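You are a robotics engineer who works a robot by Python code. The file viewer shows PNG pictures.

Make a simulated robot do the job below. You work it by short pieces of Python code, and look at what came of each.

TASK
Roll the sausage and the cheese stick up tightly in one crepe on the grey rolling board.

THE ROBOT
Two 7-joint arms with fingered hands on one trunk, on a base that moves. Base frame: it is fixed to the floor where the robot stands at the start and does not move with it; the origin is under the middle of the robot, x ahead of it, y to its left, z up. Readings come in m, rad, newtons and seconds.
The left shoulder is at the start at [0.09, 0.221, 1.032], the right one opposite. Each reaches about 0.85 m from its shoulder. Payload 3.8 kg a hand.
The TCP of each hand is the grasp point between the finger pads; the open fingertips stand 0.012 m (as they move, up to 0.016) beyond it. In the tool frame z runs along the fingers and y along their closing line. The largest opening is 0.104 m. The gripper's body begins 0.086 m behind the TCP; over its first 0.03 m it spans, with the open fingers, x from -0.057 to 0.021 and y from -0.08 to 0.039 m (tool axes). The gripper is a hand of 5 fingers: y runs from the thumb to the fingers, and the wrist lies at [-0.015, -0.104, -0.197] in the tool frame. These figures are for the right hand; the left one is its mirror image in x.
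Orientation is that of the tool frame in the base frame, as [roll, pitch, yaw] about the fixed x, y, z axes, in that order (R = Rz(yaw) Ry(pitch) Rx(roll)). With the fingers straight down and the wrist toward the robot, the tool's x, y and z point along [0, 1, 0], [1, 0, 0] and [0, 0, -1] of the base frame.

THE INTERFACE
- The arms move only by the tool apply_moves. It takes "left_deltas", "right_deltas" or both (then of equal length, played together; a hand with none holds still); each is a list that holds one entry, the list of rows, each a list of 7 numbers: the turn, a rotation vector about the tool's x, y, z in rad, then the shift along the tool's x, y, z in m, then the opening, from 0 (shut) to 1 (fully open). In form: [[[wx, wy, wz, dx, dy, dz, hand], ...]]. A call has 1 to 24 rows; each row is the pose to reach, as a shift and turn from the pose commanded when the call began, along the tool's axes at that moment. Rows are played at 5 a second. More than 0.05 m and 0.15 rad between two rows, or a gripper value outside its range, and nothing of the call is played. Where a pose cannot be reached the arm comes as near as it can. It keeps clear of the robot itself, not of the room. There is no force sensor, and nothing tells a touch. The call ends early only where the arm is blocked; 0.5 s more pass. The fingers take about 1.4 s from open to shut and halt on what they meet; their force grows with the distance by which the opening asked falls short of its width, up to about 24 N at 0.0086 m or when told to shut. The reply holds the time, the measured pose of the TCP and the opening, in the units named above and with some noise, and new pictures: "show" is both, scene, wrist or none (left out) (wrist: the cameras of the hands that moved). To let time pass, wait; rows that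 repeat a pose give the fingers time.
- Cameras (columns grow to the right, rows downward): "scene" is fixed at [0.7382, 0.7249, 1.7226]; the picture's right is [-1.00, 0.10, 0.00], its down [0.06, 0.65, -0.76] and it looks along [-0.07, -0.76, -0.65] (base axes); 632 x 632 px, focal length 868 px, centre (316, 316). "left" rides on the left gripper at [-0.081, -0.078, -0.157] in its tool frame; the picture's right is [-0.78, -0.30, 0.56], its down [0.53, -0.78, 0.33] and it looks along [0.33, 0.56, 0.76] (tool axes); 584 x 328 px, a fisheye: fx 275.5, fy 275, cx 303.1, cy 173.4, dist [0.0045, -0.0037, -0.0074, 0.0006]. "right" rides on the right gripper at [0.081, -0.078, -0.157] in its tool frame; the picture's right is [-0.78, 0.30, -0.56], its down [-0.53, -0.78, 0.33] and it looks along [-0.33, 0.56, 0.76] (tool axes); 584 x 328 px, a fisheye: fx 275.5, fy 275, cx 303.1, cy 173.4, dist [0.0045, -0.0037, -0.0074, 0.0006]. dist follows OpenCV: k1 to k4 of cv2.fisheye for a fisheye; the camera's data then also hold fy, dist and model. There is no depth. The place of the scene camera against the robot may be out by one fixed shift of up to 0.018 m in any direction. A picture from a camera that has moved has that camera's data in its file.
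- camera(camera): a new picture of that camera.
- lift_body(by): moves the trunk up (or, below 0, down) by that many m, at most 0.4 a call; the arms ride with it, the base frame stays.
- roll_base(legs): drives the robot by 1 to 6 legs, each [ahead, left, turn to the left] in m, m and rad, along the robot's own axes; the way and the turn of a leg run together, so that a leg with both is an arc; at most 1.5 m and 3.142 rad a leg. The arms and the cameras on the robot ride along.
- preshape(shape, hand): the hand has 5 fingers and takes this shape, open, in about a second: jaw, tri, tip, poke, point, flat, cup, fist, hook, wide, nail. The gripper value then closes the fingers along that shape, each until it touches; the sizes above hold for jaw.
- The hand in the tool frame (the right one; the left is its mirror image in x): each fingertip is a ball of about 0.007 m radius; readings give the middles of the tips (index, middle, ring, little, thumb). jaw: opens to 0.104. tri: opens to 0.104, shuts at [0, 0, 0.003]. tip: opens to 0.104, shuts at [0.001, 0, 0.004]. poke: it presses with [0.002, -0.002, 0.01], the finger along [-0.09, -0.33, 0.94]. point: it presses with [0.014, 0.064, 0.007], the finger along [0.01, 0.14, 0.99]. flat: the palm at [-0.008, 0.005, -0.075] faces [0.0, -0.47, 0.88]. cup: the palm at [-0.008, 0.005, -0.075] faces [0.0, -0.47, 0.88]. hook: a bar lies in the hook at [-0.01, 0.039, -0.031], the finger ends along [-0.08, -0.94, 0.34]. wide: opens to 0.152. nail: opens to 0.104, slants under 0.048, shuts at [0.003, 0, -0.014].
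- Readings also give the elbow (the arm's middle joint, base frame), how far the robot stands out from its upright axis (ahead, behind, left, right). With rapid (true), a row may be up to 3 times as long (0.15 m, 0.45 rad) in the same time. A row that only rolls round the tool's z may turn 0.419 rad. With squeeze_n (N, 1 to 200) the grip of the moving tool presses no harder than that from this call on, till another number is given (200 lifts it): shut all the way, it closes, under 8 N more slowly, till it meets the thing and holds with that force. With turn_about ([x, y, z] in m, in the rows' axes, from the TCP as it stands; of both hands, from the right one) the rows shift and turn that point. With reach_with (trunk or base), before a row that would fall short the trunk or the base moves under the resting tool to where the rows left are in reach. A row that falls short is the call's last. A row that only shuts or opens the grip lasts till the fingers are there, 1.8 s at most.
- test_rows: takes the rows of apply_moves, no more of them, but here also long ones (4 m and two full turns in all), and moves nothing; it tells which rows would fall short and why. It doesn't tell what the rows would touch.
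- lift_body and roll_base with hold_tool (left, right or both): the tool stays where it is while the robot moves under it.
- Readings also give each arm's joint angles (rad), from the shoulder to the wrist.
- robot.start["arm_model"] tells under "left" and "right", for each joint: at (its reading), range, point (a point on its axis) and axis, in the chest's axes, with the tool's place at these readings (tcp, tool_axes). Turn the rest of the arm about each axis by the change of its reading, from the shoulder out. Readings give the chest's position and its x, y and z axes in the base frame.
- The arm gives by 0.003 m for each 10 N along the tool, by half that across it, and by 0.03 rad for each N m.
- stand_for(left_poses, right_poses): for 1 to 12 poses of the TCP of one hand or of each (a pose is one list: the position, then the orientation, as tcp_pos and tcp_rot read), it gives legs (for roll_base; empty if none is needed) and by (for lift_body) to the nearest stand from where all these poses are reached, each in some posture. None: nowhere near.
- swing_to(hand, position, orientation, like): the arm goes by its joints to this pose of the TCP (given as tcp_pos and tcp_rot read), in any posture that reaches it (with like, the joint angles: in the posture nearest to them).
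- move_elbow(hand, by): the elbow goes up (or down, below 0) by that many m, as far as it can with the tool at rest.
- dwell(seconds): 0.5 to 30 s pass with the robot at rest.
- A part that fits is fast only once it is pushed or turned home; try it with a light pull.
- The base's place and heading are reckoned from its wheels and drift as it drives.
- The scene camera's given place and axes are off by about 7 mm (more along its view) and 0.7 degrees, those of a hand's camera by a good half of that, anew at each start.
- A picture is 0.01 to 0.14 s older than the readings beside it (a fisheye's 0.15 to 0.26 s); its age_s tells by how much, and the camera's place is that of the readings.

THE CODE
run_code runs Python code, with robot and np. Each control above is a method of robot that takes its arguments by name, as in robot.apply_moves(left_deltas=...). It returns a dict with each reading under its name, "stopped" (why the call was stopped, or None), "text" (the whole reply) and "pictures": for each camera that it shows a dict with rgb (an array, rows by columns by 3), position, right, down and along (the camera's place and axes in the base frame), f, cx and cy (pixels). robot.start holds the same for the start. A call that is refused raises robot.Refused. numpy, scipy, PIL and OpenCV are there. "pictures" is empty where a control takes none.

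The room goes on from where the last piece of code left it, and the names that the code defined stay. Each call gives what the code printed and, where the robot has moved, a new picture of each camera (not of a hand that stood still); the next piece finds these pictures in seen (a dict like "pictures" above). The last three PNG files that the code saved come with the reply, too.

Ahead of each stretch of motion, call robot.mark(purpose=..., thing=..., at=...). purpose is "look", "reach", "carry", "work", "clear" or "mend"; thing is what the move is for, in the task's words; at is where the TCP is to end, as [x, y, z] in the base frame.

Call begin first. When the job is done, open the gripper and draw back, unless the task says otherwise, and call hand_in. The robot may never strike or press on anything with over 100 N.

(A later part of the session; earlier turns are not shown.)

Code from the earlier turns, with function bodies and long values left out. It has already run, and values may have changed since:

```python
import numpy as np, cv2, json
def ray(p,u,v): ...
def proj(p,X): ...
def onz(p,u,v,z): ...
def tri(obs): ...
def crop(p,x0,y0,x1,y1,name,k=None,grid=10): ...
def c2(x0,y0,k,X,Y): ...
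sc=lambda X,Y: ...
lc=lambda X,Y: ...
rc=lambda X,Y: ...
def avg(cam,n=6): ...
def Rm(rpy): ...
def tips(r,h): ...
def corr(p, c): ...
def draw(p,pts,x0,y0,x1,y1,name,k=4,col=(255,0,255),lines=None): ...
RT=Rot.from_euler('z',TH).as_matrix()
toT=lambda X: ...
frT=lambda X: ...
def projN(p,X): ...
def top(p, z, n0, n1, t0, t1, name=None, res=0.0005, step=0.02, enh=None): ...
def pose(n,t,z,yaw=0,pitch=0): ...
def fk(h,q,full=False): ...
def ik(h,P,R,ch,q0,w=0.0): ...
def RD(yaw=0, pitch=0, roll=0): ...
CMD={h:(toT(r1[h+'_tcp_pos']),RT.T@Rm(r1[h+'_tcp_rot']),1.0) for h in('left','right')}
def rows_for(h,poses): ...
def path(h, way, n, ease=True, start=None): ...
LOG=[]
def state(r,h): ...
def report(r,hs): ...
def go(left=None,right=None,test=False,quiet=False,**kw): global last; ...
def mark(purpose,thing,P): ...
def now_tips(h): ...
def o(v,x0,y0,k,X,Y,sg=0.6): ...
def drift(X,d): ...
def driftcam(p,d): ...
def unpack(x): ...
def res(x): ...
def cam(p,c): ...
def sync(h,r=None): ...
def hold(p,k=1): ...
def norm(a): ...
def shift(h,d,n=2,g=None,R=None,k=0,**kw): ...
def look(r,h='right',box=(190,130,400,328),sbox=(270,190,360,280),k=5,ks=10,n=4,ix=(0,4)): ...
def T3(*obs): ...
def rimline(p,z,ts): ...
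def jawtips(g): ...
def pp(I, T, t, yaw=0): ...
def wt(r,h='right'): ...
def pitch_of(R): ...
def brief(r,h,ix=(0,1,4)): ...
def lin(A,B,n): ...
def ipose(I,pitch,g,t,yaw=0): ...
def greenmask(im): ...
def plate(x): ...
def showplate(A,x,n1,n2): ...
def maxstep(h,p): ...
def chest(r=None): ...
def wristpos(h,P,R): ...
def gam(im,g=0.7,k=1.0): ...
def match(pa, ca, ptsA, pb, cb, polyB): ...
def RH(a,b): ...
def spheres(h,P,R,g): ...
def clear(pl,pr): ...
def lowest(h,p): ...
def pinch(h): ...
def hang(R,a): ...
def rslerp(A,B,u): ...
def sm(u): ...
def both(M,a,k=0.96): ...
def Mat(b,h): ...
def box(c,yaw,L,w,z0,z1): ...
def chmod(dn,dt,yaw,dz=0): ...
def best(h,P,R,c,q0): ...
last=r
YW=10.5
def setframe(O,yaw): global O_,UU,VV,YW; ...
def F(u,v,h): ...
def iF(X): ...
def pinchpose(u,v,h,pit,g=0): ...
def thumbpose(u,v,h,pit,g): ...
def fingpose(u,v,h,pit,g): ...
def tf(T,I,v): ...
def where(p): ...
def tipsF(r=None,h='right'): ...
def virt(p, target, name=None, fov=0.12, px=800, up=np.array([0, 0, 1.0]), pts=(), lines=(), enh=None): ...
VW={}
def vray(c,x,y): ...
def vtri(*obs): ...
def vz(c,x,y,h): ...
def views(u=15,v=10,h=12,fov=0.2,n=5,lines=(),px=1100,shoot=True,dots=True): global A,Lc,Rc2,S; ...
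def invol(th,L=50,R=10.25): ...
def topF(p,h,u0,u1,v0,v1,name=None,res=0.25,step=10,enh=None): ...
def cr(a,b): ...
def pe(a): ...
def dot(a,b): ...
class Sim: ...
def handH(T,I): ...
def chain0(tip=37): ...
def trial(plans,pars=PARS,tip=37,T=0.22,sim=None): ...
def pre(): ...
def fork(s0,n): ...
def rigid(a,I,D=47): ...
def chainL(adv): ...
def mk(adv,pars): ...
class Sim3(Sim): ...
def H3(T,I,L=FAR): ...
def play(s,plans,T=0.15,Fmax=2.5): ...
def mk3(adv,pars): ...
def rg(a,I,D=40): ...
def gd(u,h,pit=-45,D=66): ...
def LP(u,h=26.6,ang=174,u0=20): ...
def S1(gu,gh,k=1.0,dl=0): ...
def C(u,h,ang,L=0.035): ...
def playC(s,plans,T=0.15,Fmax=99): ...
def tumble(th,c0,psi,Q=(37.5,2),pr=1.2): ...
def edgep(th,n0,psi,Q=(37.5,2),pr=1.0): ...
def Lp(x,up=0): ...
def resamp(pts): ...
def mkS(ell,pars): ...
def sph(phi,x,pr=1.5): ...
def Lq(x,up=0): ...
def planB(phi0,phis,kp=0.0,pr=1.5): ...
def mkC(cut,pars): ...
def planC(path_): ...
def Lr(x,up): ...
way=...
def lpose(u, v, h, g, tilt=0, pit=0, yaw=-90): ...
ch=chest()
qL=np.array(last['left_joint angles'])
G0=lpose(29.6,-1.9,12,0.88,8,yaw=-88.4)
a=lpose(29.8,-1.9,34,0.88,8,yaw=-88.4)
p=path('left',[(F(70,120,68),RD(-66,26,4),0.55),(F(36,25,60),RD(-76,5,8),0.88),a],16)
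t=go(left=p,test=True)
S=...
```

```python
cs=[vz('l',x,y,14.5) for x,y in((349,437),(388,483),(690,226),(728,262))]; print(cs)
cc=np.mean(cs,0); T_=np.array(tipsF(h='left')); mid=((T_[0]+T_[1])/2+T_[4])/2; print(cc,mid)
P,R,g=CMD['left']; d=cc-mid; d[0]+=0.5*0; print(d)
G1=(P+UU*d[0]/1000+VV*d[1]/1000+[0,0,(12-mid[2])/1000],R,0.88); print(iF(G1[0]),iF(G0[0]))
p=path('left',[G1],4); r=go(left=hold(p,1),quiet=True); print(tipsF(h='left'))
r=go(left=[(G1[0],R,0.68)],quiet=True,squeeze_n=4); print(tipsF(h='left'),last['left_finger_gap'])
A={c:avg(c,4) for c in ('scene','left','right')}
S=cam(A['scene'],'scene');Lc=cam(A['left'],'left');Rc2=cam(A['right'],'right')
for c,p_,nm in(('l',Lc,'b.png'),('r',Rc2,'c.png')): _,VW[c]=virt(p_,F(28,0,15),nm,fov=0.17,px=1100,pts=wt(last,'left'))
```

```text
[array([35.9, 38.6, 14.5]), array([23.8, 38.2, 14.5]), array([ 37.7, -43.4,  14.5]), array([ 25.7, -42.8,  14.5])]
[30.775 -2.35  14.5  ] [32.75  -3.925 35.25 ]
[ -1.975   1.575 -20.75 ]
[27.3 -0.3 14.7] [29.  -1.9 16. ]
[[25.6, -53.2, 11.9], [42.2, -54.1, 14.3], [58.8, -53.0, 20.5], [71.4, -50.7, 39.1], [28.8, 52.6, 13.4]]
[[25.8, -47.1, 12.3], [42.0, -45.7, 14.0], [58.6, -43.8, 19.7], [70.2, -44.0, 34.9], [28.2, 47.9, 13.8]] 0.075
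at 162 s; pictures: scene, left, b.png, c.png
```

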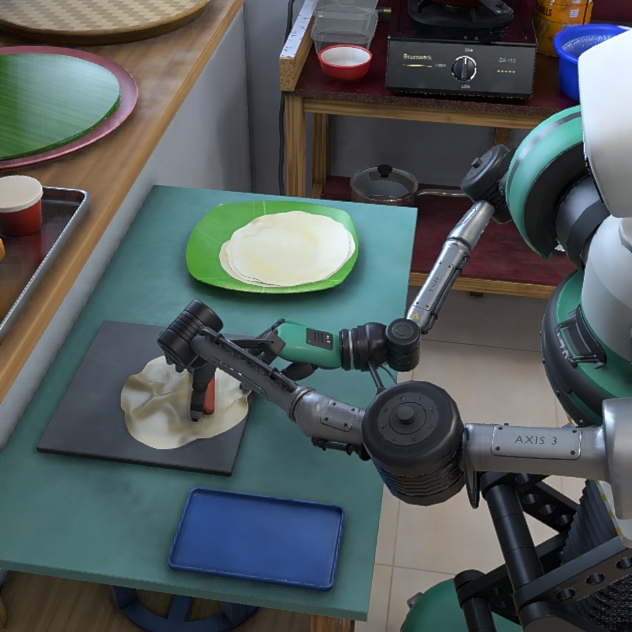

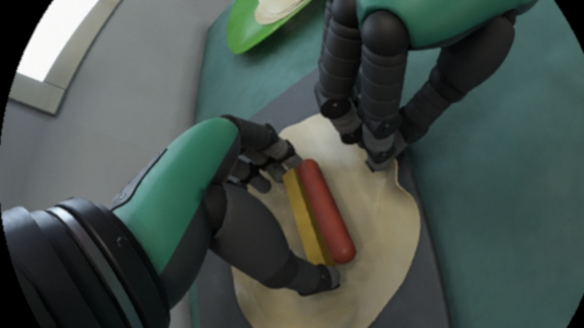

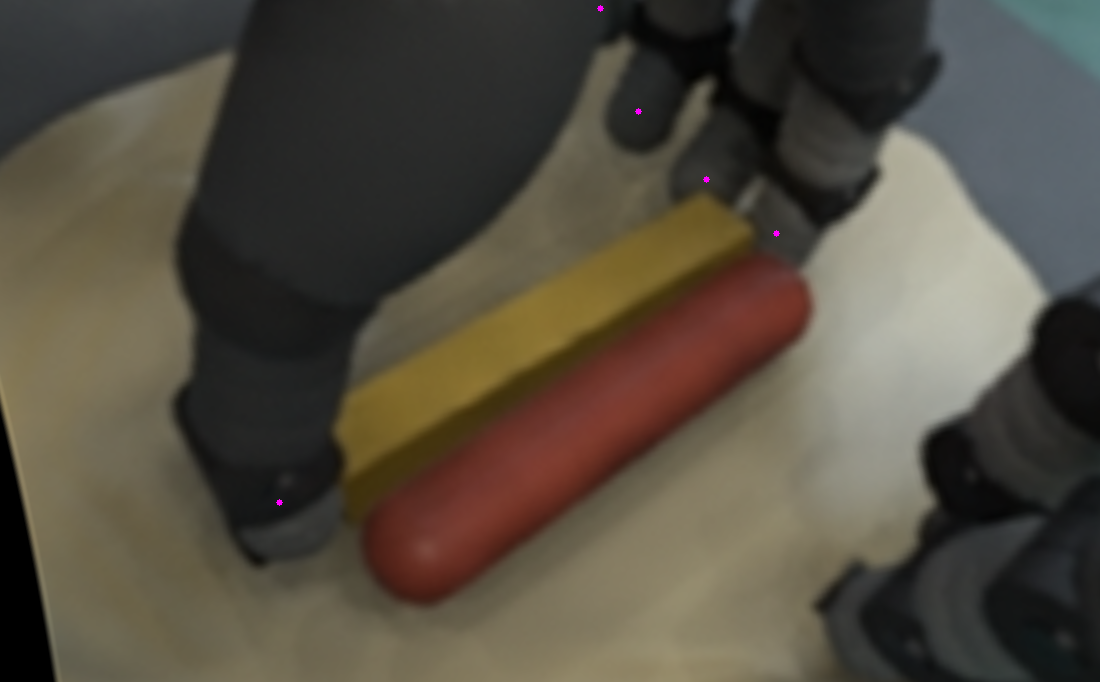

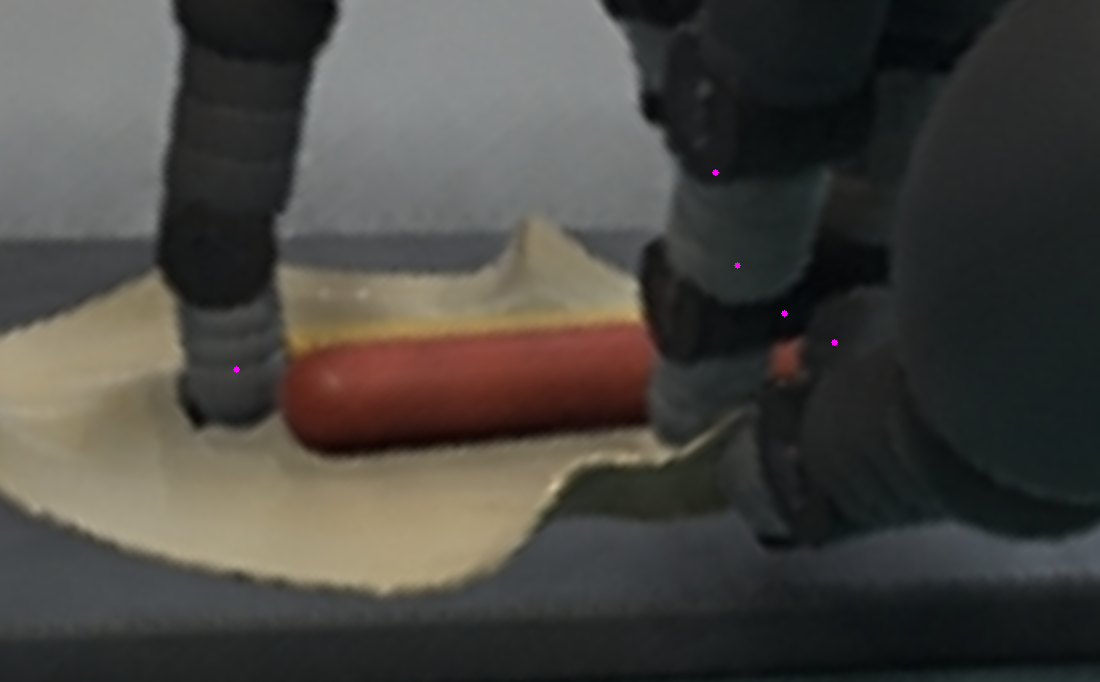

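```python
P,R,g=CMD['left']; R2=RD(YW-90.5,0,7)
D=lambda u,v,h: UU*u/1000+VV*v/1000+np.array([0,0,h/1000])
G2=(P+D(-33,-4.5,0.8),R2,g)
p=path('left',[(P+D(0.5,-0.5,13),R,g),(P+D(-8,-2,24),R,g),(P+D(-26,-4,24),R2,g),(P+D(-33,-4.5,13),R2,g),G2],12)
print(maxstep('left',p),[clear(q,CMD['right'])[0] for q in p]); t=go(left=p,test=True)
if 'every row is in reach' in t['text']:
    mark('carry','cheese stick',G2[0])
    r=go(left=hold(p,1),quiet=True); print(tipsF(h='left'))
    A={c:avg(c,4) for c in ('scene','left','right')}
    S=cam(A['scene'],'scene');Lc=cam(A['left'],'left');Rc2=cam(A['right'],'right')
    for c,p_,nm in(('s',S,'a.png'),('l',Lc,'b.png'),('r',Rc2,'c.png')): _,VW[c]=virt(p_,F(5,0,15),nm,fov=0.17,px=1100,pts=wt(last,'left'))
```

```text
(np.float64(0.008383786724991666), 0.01786591505092895) [0.044, 0.046, 0.047, 0.046, 0.041, 0.032, 0.024, 0.018, 0.016, 0.016, 0.015, 0.014]
every row is in reach
left fingertips at the last pose, as now bent (base frame): [[0.785, -0.234, 0.842], [0.802, -0.235, 0.844], [0.818, -0.23, 0.85], [0.831, -0.231, 0.865], [0.797, -0.141, 0.843]]
[[-8.7, -53.5, 11.3], [8.7, -53.1, 13.6], [25.1, -46.3, 19.7], [38.2, -47.9, 33.6], [-2.0, 40.2, 12.9]]
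at 165 s; pictures: scene, left, a.png, b.png, c.png
```

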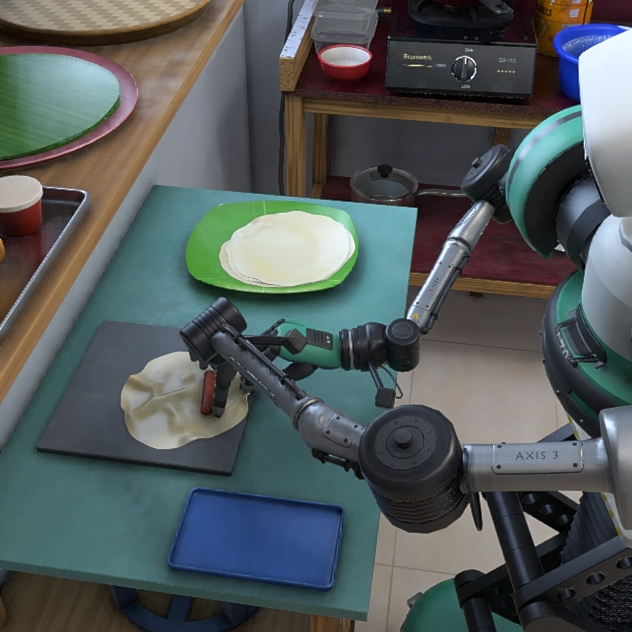

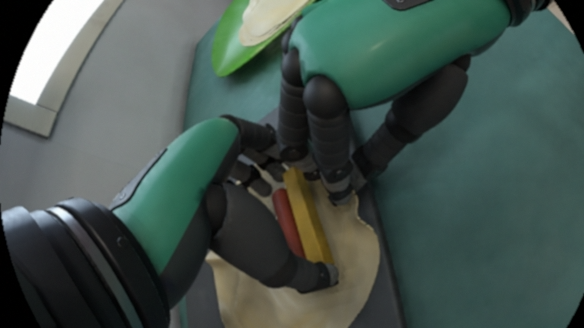

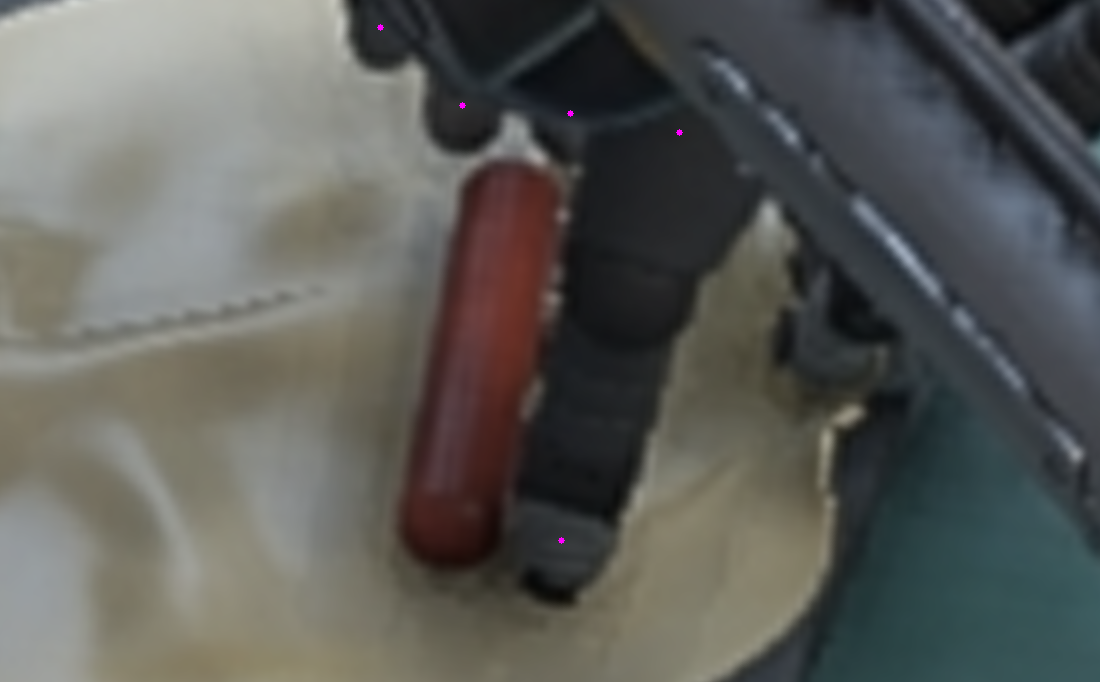

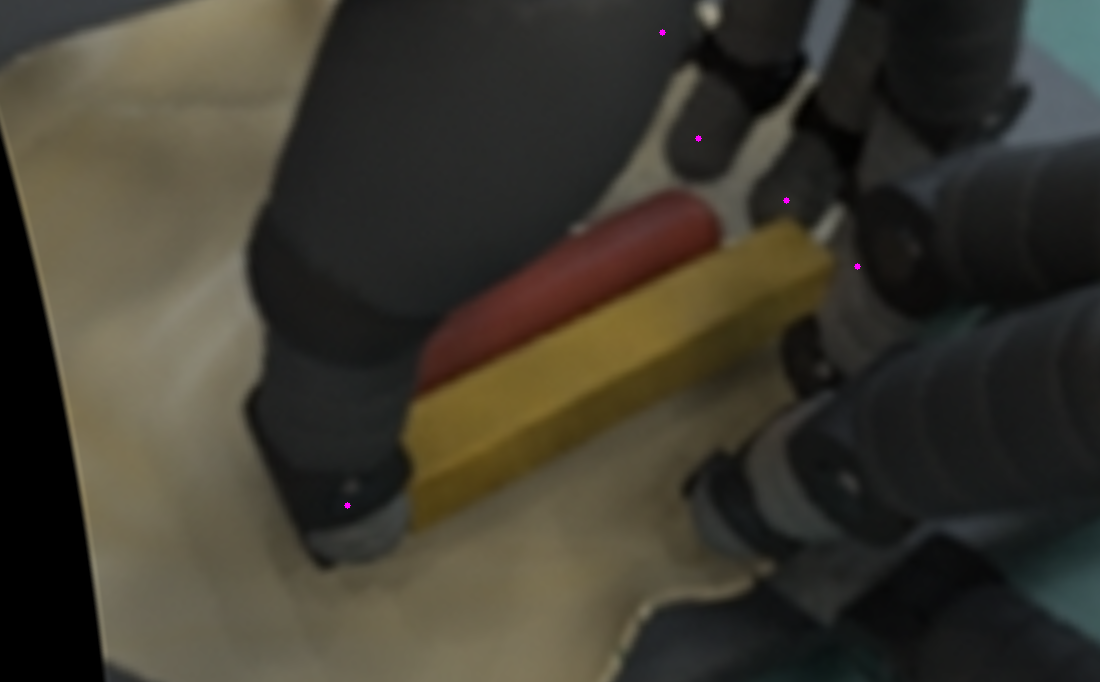

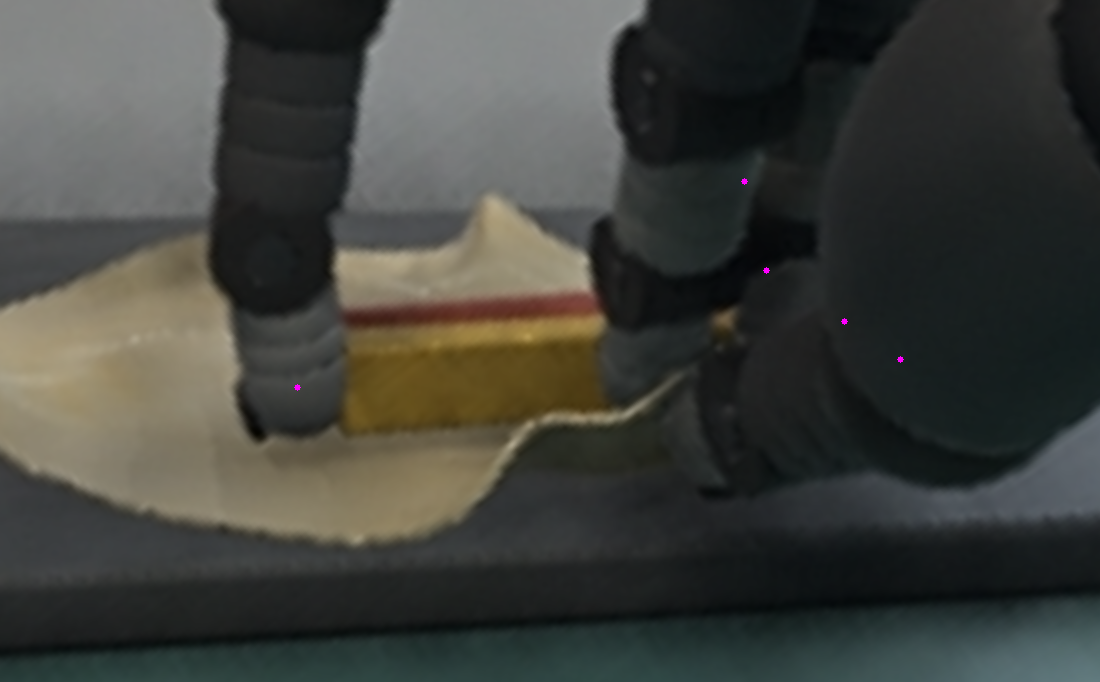

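```python
P,R,g=CMD['left']
WL=(np.array([0.765,0.215,0.888]),RD(-28,22),0.84)
p=path('left',[(P+D(1,1,24),R,0.84),(P+D(12,40,52),RD(-74,3,6),0.84),(np.array([0.80,0.16,0.90]),RD(-50,13,2),0.84),WL],18,start=(P,R,0.84))
print(maxstep('left',p),[clear(q,CMD['right'])[0] for q in p],[lowest('left',q)[0] for q in p]); t=go(left=p,test=True)
ch=chest(); q0=np.array(last['left_joint angles'])
def flatpose(u,v,h,pit,yaw=0,tip=np.array([0.01,0.106,-0.02]),roll=0): R=RD(YW+yaw,pit,roll); return (F(u,v,h)-R@tip,R,1.0)
for yaw in(0,-10):
  for u in(20,80,150,220):
    q,e,er,m,pts=best('left',*flatpose(u,-5,28,22,yaw)[:2],ch,np.array([0.6,0.5,-0.6,1.8,0.5,-0.8,0.5])); print(yaw,u,q.round(2),round(e*1000,1),round(m,2),pts[3].round(2),wristpos('left',*flatpose(u,-5,28,22,yaw)[:2]))
if 'every row is in reach' in t['text'] and min(clear(q,CMD['right'])[0] for q in p)>0.005:
    mark('clear','cheese stick',WL[0])
    r=go(left=[(P,R,0.84)],quiet=True); print(tipsF(h='left'))
    r=go(left=p)
    r=robot.preshape(shape='flat',hand='left'); last=r; LOG.append(r); CMD['left']=(WL[0],WL[1],1.0)
    print(r['left_fingertips'],r['left_finger_gap'])
    views(u=10)
```

```text
(np.float64(0.0218119357716779), 0.0819942193202333) [0.018, 0.02, 0.024, 0.029, 0.038, 0.043, 0.053, 0.067, 0.083, 0.098, 0.112, 0.124, 0.135, 0.144, 0.144, 0.141, 0.139, 0.136] [0.842, 0.854, 0.867, 0.879, 0.883, 0.883, 0.882, 0.881, 0.88, 0.878, 0.877, 0.874, 0.871, 0.868, 0.865, 0.862, 0.86, 0.858]
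every row is in reach
left fingertips at the last pose, as now bent (base frame): [[0.823, -0.013, 0.902], [0.835, -0.001, 0.901], [0.84, 0.017, 0.902], [0.847, 0.03, 0.915], [0.762, 0.048, 0.867]]
0 20 [ 0.86 -0.23 -1.52  1.31 -0.3  -1.46  1.49] 0.1 0.17 [0.46 0.28 0.96] [ 0.5812 -0.0256  0.9431]
0 80 [ 1.01 -0.28 -1.55  1.1  -0.15 -1.31  1.54] 0.2 0.12 [0.49 0.27 1.  ] [ 0.6402 -0.0147  0.9431]
0 150 [ 1.13 -0.4  -1.57  0.74 -0.02 -1.07  1.54] 1.8 0.0 [0.5  0.24 1.03] [ 0.709  -0.0019  0.9431]
0 220 [ 1.2  -0.4  -1.57  0.57  0.04 -0.82  1.53] 26.7 0.0 [0.51 0.24 1.05] [0.7779 0.0108 0.9431]
-10 20 [ 0.84 -0.07 -1.48  1.49 -0.29 -1.32  1.36] 0.0 0.33 [0.45 0.32 0.95] [0.5777 0.0198 0.9431]
-10 80 [ 1.   -0.11 -1.52  1.29 -0.14 -1.19  1.41] 0.0 0.29 [0.48 0.32 0.98] [0.6367 0.0307 0.9431]
-10 150 [ 1.12 -0.22 -1.54  0.97 -0.02 -0.98  1.42] 0.1 0.18 [0.5  0.29 1.02] [0.7056 0.0434 0.9431]
-10 220 [ 1.21 -0.4  -1.57  0.5   0.1  -0.67  1.38] 8.3 0.0 [0.51 0.25 1.05] [0.7744 0.0562 0.9431]
[[-8.1, -57.2, 10.7], [9.1, -57.2, 12.7], [25.0, -57.5, 19.4], [38.6, -57.5, 36.7], [-2.2, 44.7, 13.5]]
left TCP [0.766  0.2145 0.8881] err mm [ 1.  -0.5  0.1] rot err [-0.008  0.     0.011] gap 0.0845 q [1.098, 0.761, -1.325, 1.976, 0.51, -0.672, 0.731] elbow [0.4  0.55 1.04]
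   tips [[-0.0063, 0.0505, 0.0047], [0.011, 0.0506, 0.0047], [0.0276, 0.051, 0.0], [0.0432, 0.0511, -0.0156], [0.0004, -0.0513, 0.0023]]
t 170.2 stopped None chest [0.2875, 0.0312, 1.1707]
real s 19.6
[[-0.0109, 0.0952, -0.0237], [0.0108, 0.1008, -0.0148], [0.0337, 0.0933, -0.02], [0.0536, 0.0723, -0.0315], [-0.0469, 0.0533, -0.0448]] 0.0959
at 171 s; pictures: scene, left, a.png, b.png, c.png
```

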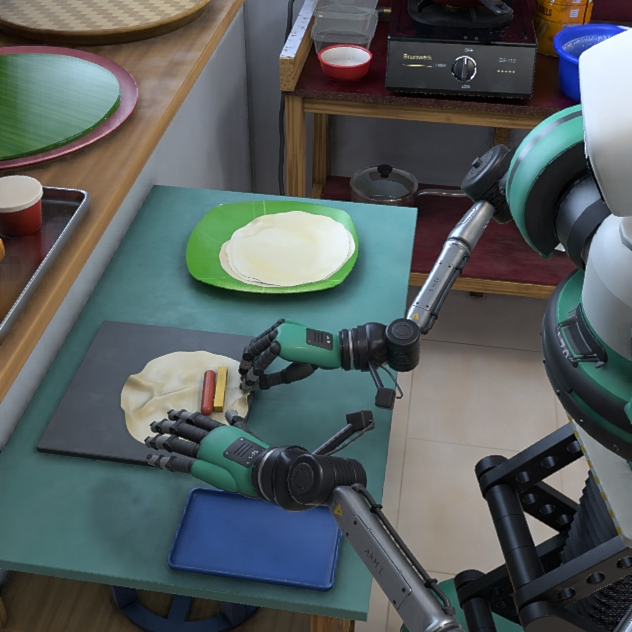

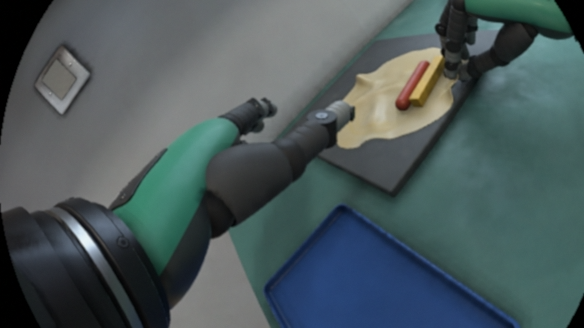

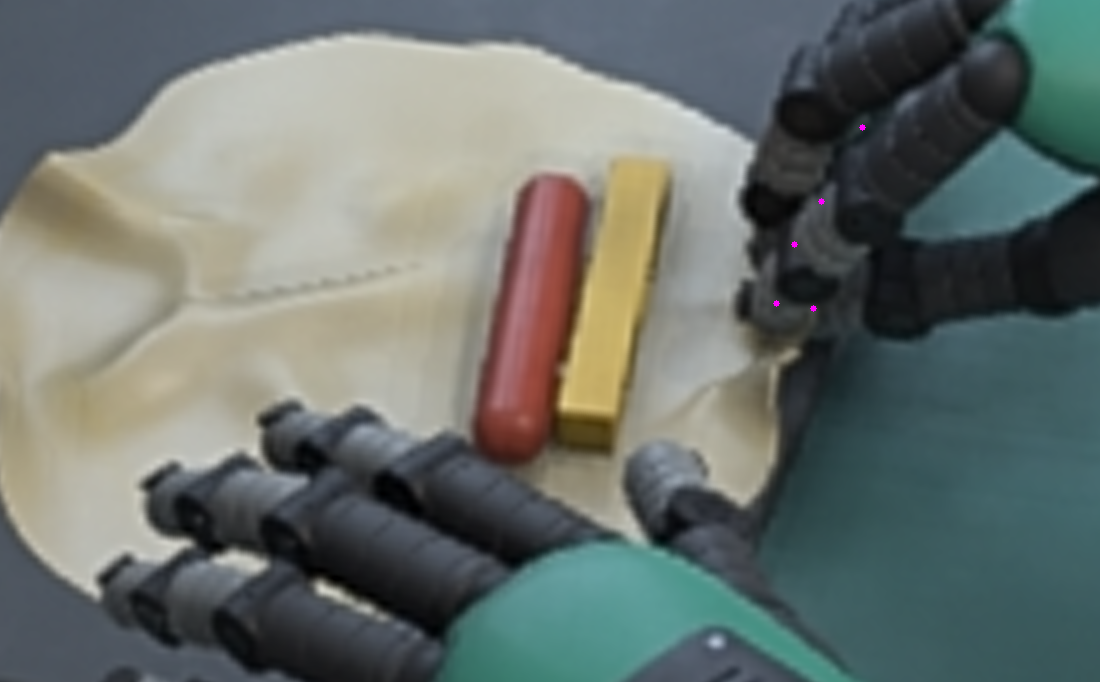

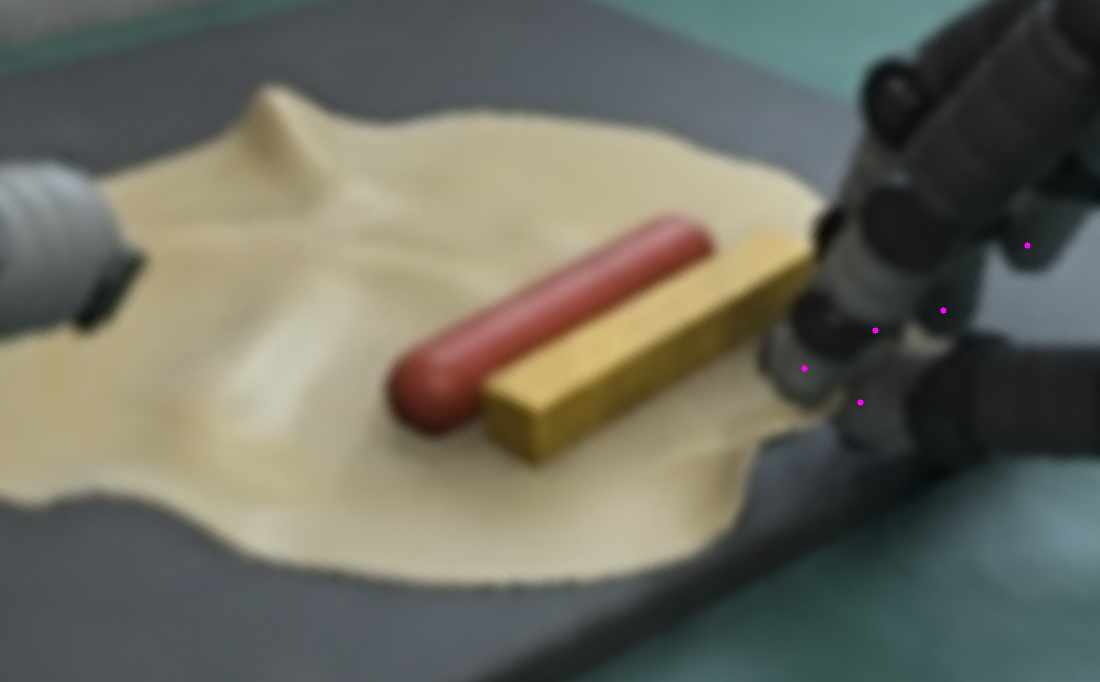

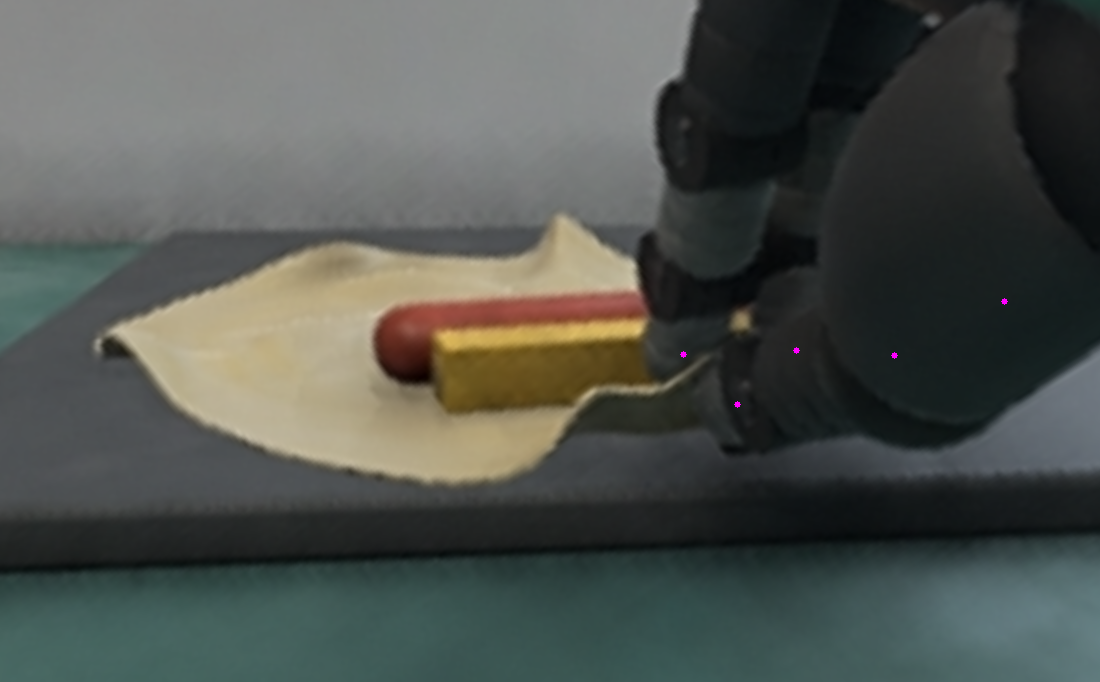

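```python
Tn,t=now_tips('left'); P,R=state(last,'left'); Tt=(Tn@RT-P)@R; print(np.round(Tt*1000,1))
fd=lambda X:np.round(np.array([X[...,0],X[...,1]*0.883+X[...,2]*0.469,-X[...,1]*0.469+X[...,2]*0.883]).T*1000,1)
print(fd(Tt))
print('cheese',[vz('s',x,y,14.5) for x,y in((560,411),(617,416),(613,159),(668,161))],'saus',[vz('s',x,y,10.8) for x,y in((510,428),(552,208))])
cen=P+R@np.array([0.005,0.04,-0.06])
_,VW['s']=virt(S,cen,'a.png',fov=0.24,px=1200,pts=Tn@RT)
_,VW['r']=virt(Rc2,cen,'b.png',fov=0.26,px=1200,pts=Tn@RT,enh=(0,1.6))
_,VW['l']=virt(Lc,cen,'c.png',fov=0.2,px=1200,pts=Tn@RT,enh=(0,1.4))
```

```text
[[-11.6  94.2 -24.4]
 [  9.9 100.4 -15.6]
 [ 32.3  94.  -20.5]
 [ 52.2  72.7 -32.6]
 [-47.7  52.3 -45.6]]
[[-11.6  71.8 -65.8]
 [  9.9  81.4 -60.8]
 [ 32.3  73.4 -62.2]
 [ 52.2  48.9 -62.9]
 [-47.7  24.8 -64.8]]
cheese [array([ 4.6, 33.3, 14.5]), array([-7.7, 33.1, 14.5]), array([  3.5, -46.8,  14.5]), array([ -8.8, -47.8,  14.5])] saus [array([15.1, 36.2, 10.8]), array([ 15.4, -33. ,  10.8])]
at 171 s; pictures: scene, a.png, b.png, c.png
```

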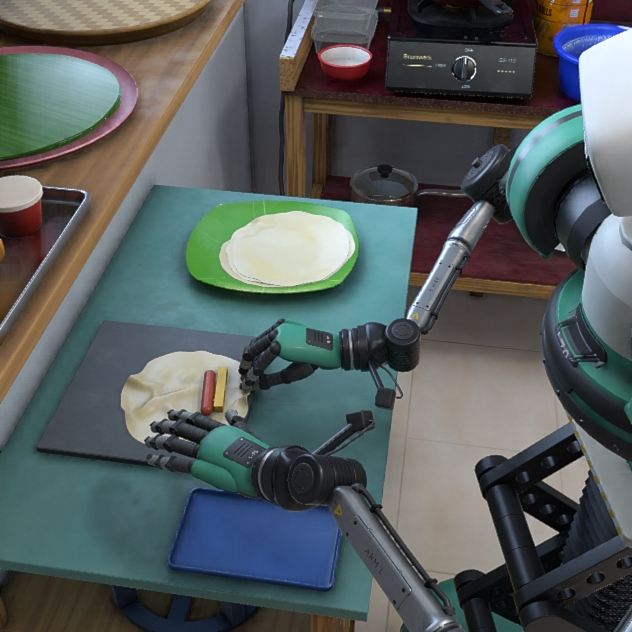

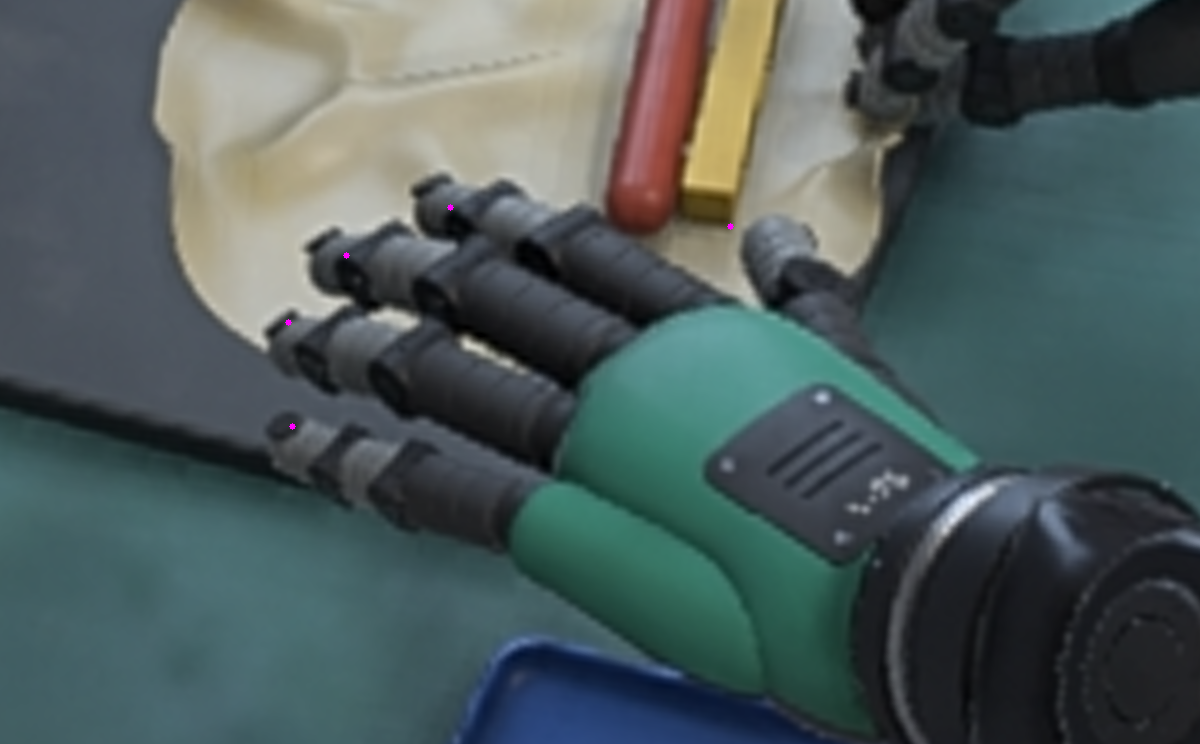

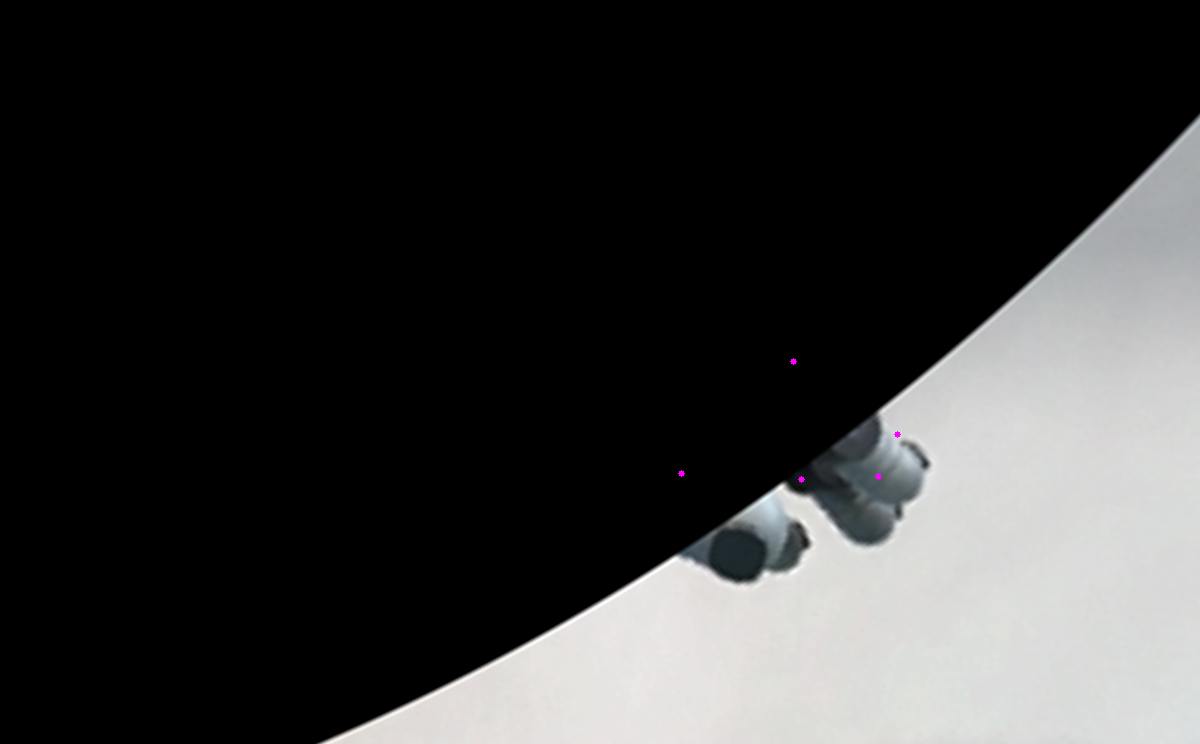

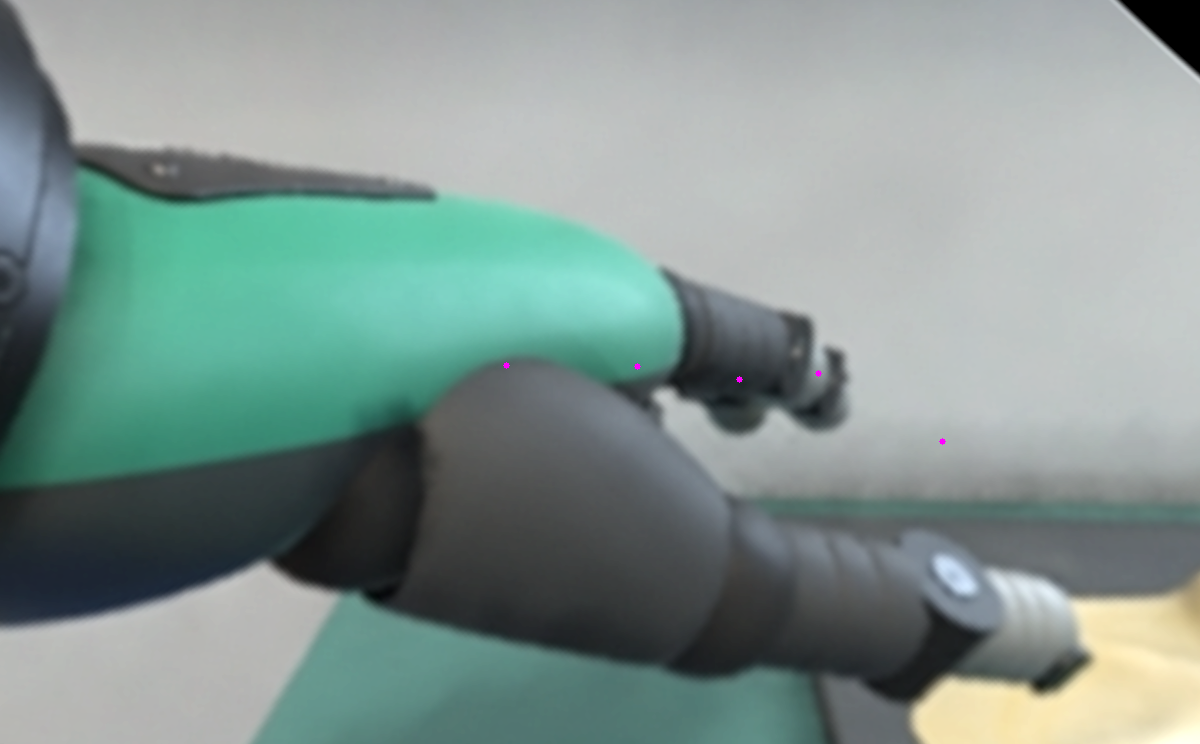

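```python
r=robot.dwell(seconds=0.5); last=r; LOG.append(r)
print(r['left_fingertips'],r['left_finger_gap'],r['left_shape']); print(fd(np.array(r['left_fingertips'])))
P,R=state(last,'left'); print(P-CMD['left'][0])
def vtool(h,*obs):
    x,e=vtri(*obs); P,R=state(last,h); X=(F(*x)-P)@R; return np.round(X*1000,1),fd(X),e
print(vtool('left',('s',775,250),('l',1040,625)))
print(vtool('left',('s',437,205),('l',820,400)))
A={c:avg(c,4) for c in ('scene','left','right')}
S=cam(A['scene'],'scene');Lc=cam(A['left'],'left');Rc2=cam(A['right'],'right'); T_=wt(last,'left')
_,VW['s']=virt(S,cen,'a.png',fov=0.24,px=1200,pts=T_)
_,VW['r']=virt(Rc2,cen,'b.png',fov=0.26,px=1200,pts=T_,enh=(0,1.6))
_,VW['l']=virt(Lc,cen,'c.png',fov=0.2,px=1200,pts=T_,enh=(0,1.4))
```

```text
[[-0.012, 0.096, -0.0238], [0.0102, 0.1062, -0.0188], [0.0337, 0.0977, -0.0236], [0.0535, 0.0728, -0.0327], [-0.0413, 0.056, -0.0461]] 0.0 flat
[[-12.   73.6 -66. ]
 [ 10.2  85.  -66.4]
 [ 33.7  75.2 -66.7]
 [ 53.5  48.9 -63. ]
 [-41.3  27.8 -67. ]]
[ 0.0009 -0.0008 -0.0004]
(array([-65.8,  46.7, -18. ]), array([-65.8,  32.8, -37.8]), [2.6, 2.6])
(array([-11.7,  96.9, -17.1]), array([-11.7,  77.6, -60.6]), [1.7, 1.7])
at 172 s; pictures: scene, left, a.png, b.png, c.png
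```

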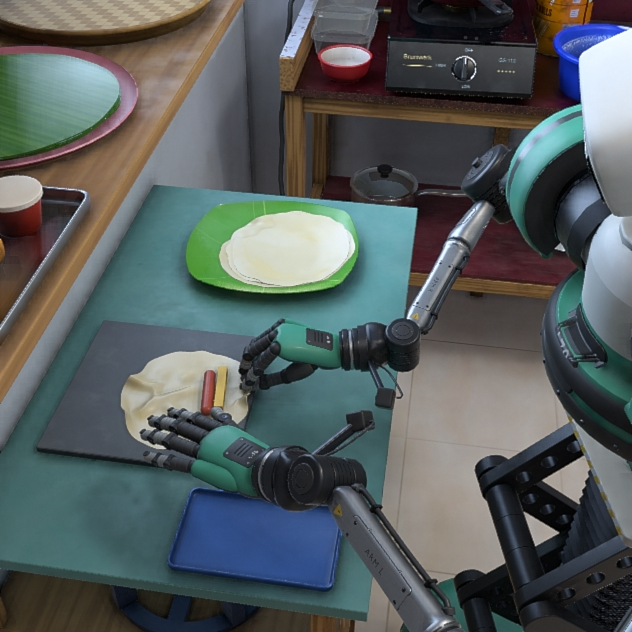

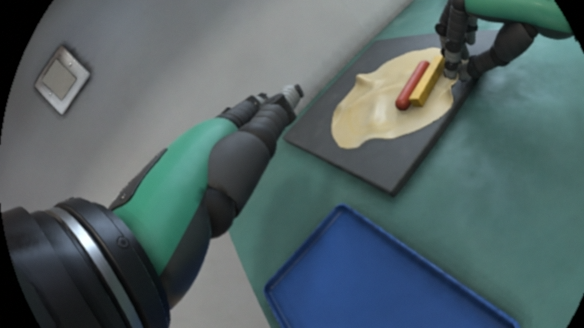

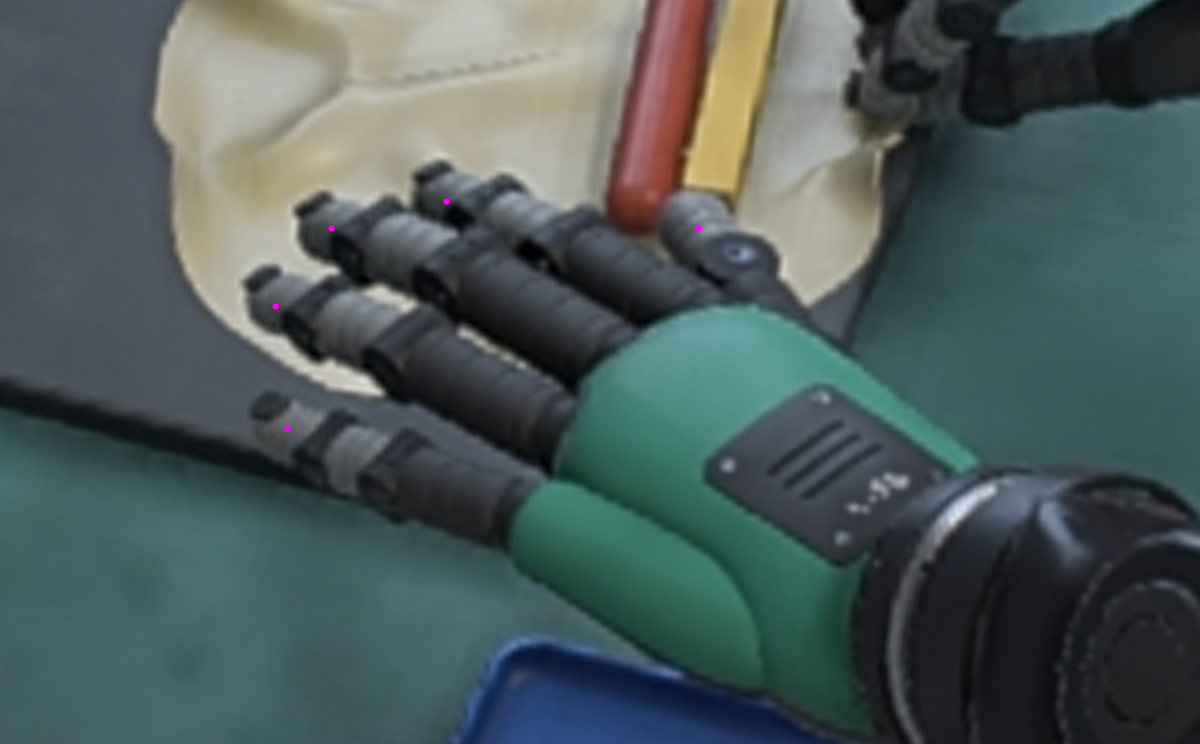

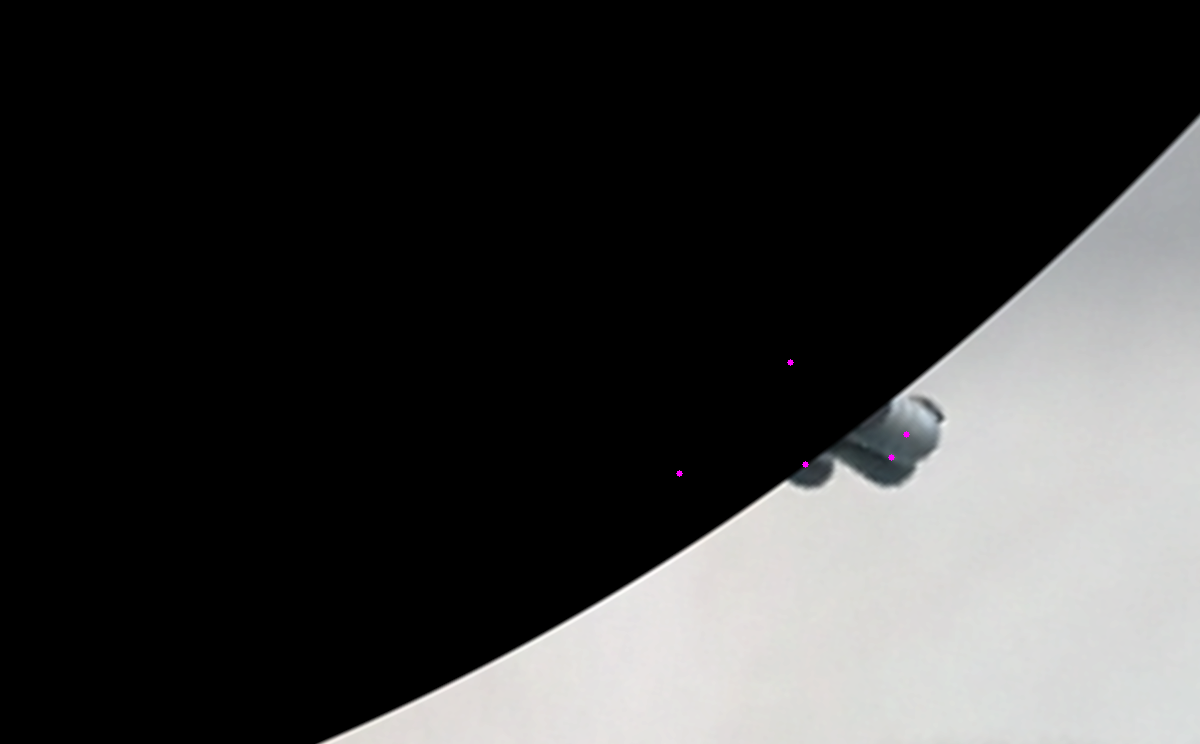

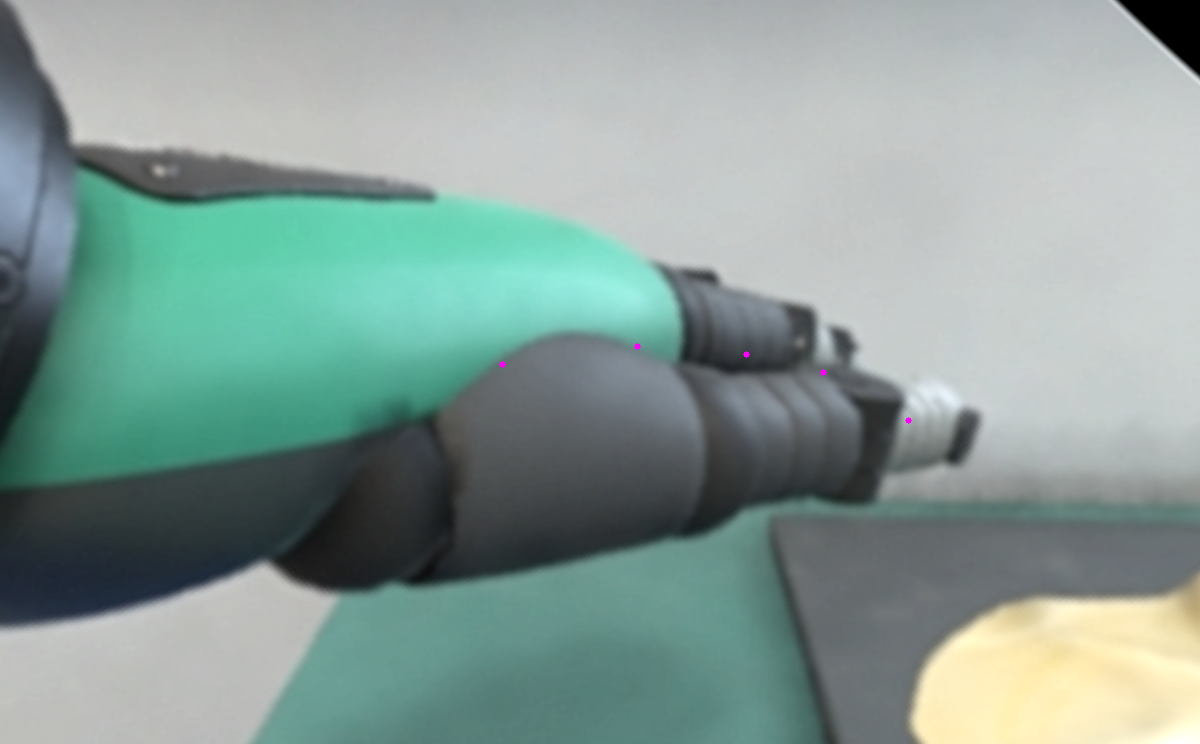

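```python
FT=np.array(last['left_fingertips'])
def yz(x,f,d): return np.array([x,f*0.883-d*0.469,f*0.469+d*0.883])/1000
FLAT=[]
for tipi,xm,fm in zip(FT[:4],(-16,7,29,50),(-10,-6,-11,-20)):
    m=yz(xm,fm,-78)
    for a in np.linspace(0,1,9): FLAT.append((tipi+(m-tipi)*a,0.007+0.004*a))
for a in np.linspace(0,1,7): FLAT.append((FT[4]+(yz(-22,-70,-70)-FT[4])*a,0.008+0.011*a))
for x in(-5,35):
    for f_ in(-30,-55,-80): FLAT.append((yz(x,f_,-82+(f_+30)*0.2),0.019))
FLAT+=[(np.array([0.015,-0.066,-0.148]),0.042),(np.array([0.015,-0.104,-0.197]),0.055),(np.array([-0.081,-0.082,-0.165]),0.028),(np.array([-0.045,-0.085,-0.17]),0.015)]
FC=np.array([c for c,_ in FLAT]);FR=np.array([q for _,q in FLAT])
def clearF(pl,pr):
    A_=pl[0]+FC@pl[1].T;B_,rb=spheres('right',*pr);Dd=np.linalg.norm(A_[:,None]-B_[None],axis=2)-FR[:,None]-rb[None]; i=np.unravel_index(Dd.argmin(),Dd.shape); return round(float(Dd.min()),4),int(i[0]),int(i[1])
way=[pinchpose(-35,-6,30,40),pinchpose(-20,-6,38.5,24),pinchpose(-4,-6,40.5,4),pinchpose(11,-6,37,-15),fingpose(30,-6,29.5,-25,0)]
p=path('right',way,16); print(maxstep('right',p),[clearF(CMD['left'],q)[0] for q in p]); t=go(right=p,test=True)
if 'every row is in reach' in t['text'] and min(clearF(CMD['left'],q)[0] for q in p)>0.008:
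    mark('work','crepe',way[-1][0])
    r=go(right=hold(p,1)); print(tipsF())
    views(u=15,fov=0.17)
```

```text
(np.float64(0.0060065655058365655), 0.10865360315782438) [0.13, 0.1217, 0.1131, 0.1052, 0.0992, 0.0964, 0.0977, 0.1031, 0.1008, 0.0956, 0.0913, 0.0887, 0.0881, 0.0889, 0.0907, 0.0912]
every row is in reach
right fingertips at the last pose, as now bent (base frame): [[0.826, -0.184, 0.861], [0.824, -0.203, 0.861], [0.822, -0.219, 0.866], [0.828, -0.234, 0.876], [0.817, -0.19, 0.866]]
right TCP [0.8459 0.0175 0.8666] err mm [1.6 0.5 0.5] rot err [ 0.004  0.003 -0.004] gap 0.0 q [0.979, 0.684, -0.768, 1.532, 0.894, -1.639, 0.613] elbow [ 0.6  -0.22  1.03]
   tips [[0.0072, 0.005, 0.0045], [-0.012, 0.0033, 0.0048], [-0.0279, -0.0005, 0.0006], [-0.0423, 0.0018, -0.0115], [-0.0003, -0.0049, 0.0031]]
t 175.2 stopped None chest [0.2879, 0.0312, 1.1708]
real s 27.0
[[29.8, 1.4, 30.7], [28.0, -17.8, 31.1], [26.3, -33.7, 36.5], [33.5, -48.2, 46.4], [21.4, -6.1, 36.2]]
at 175 s; pictures: scene, right, a.png, b.png, c.png
```

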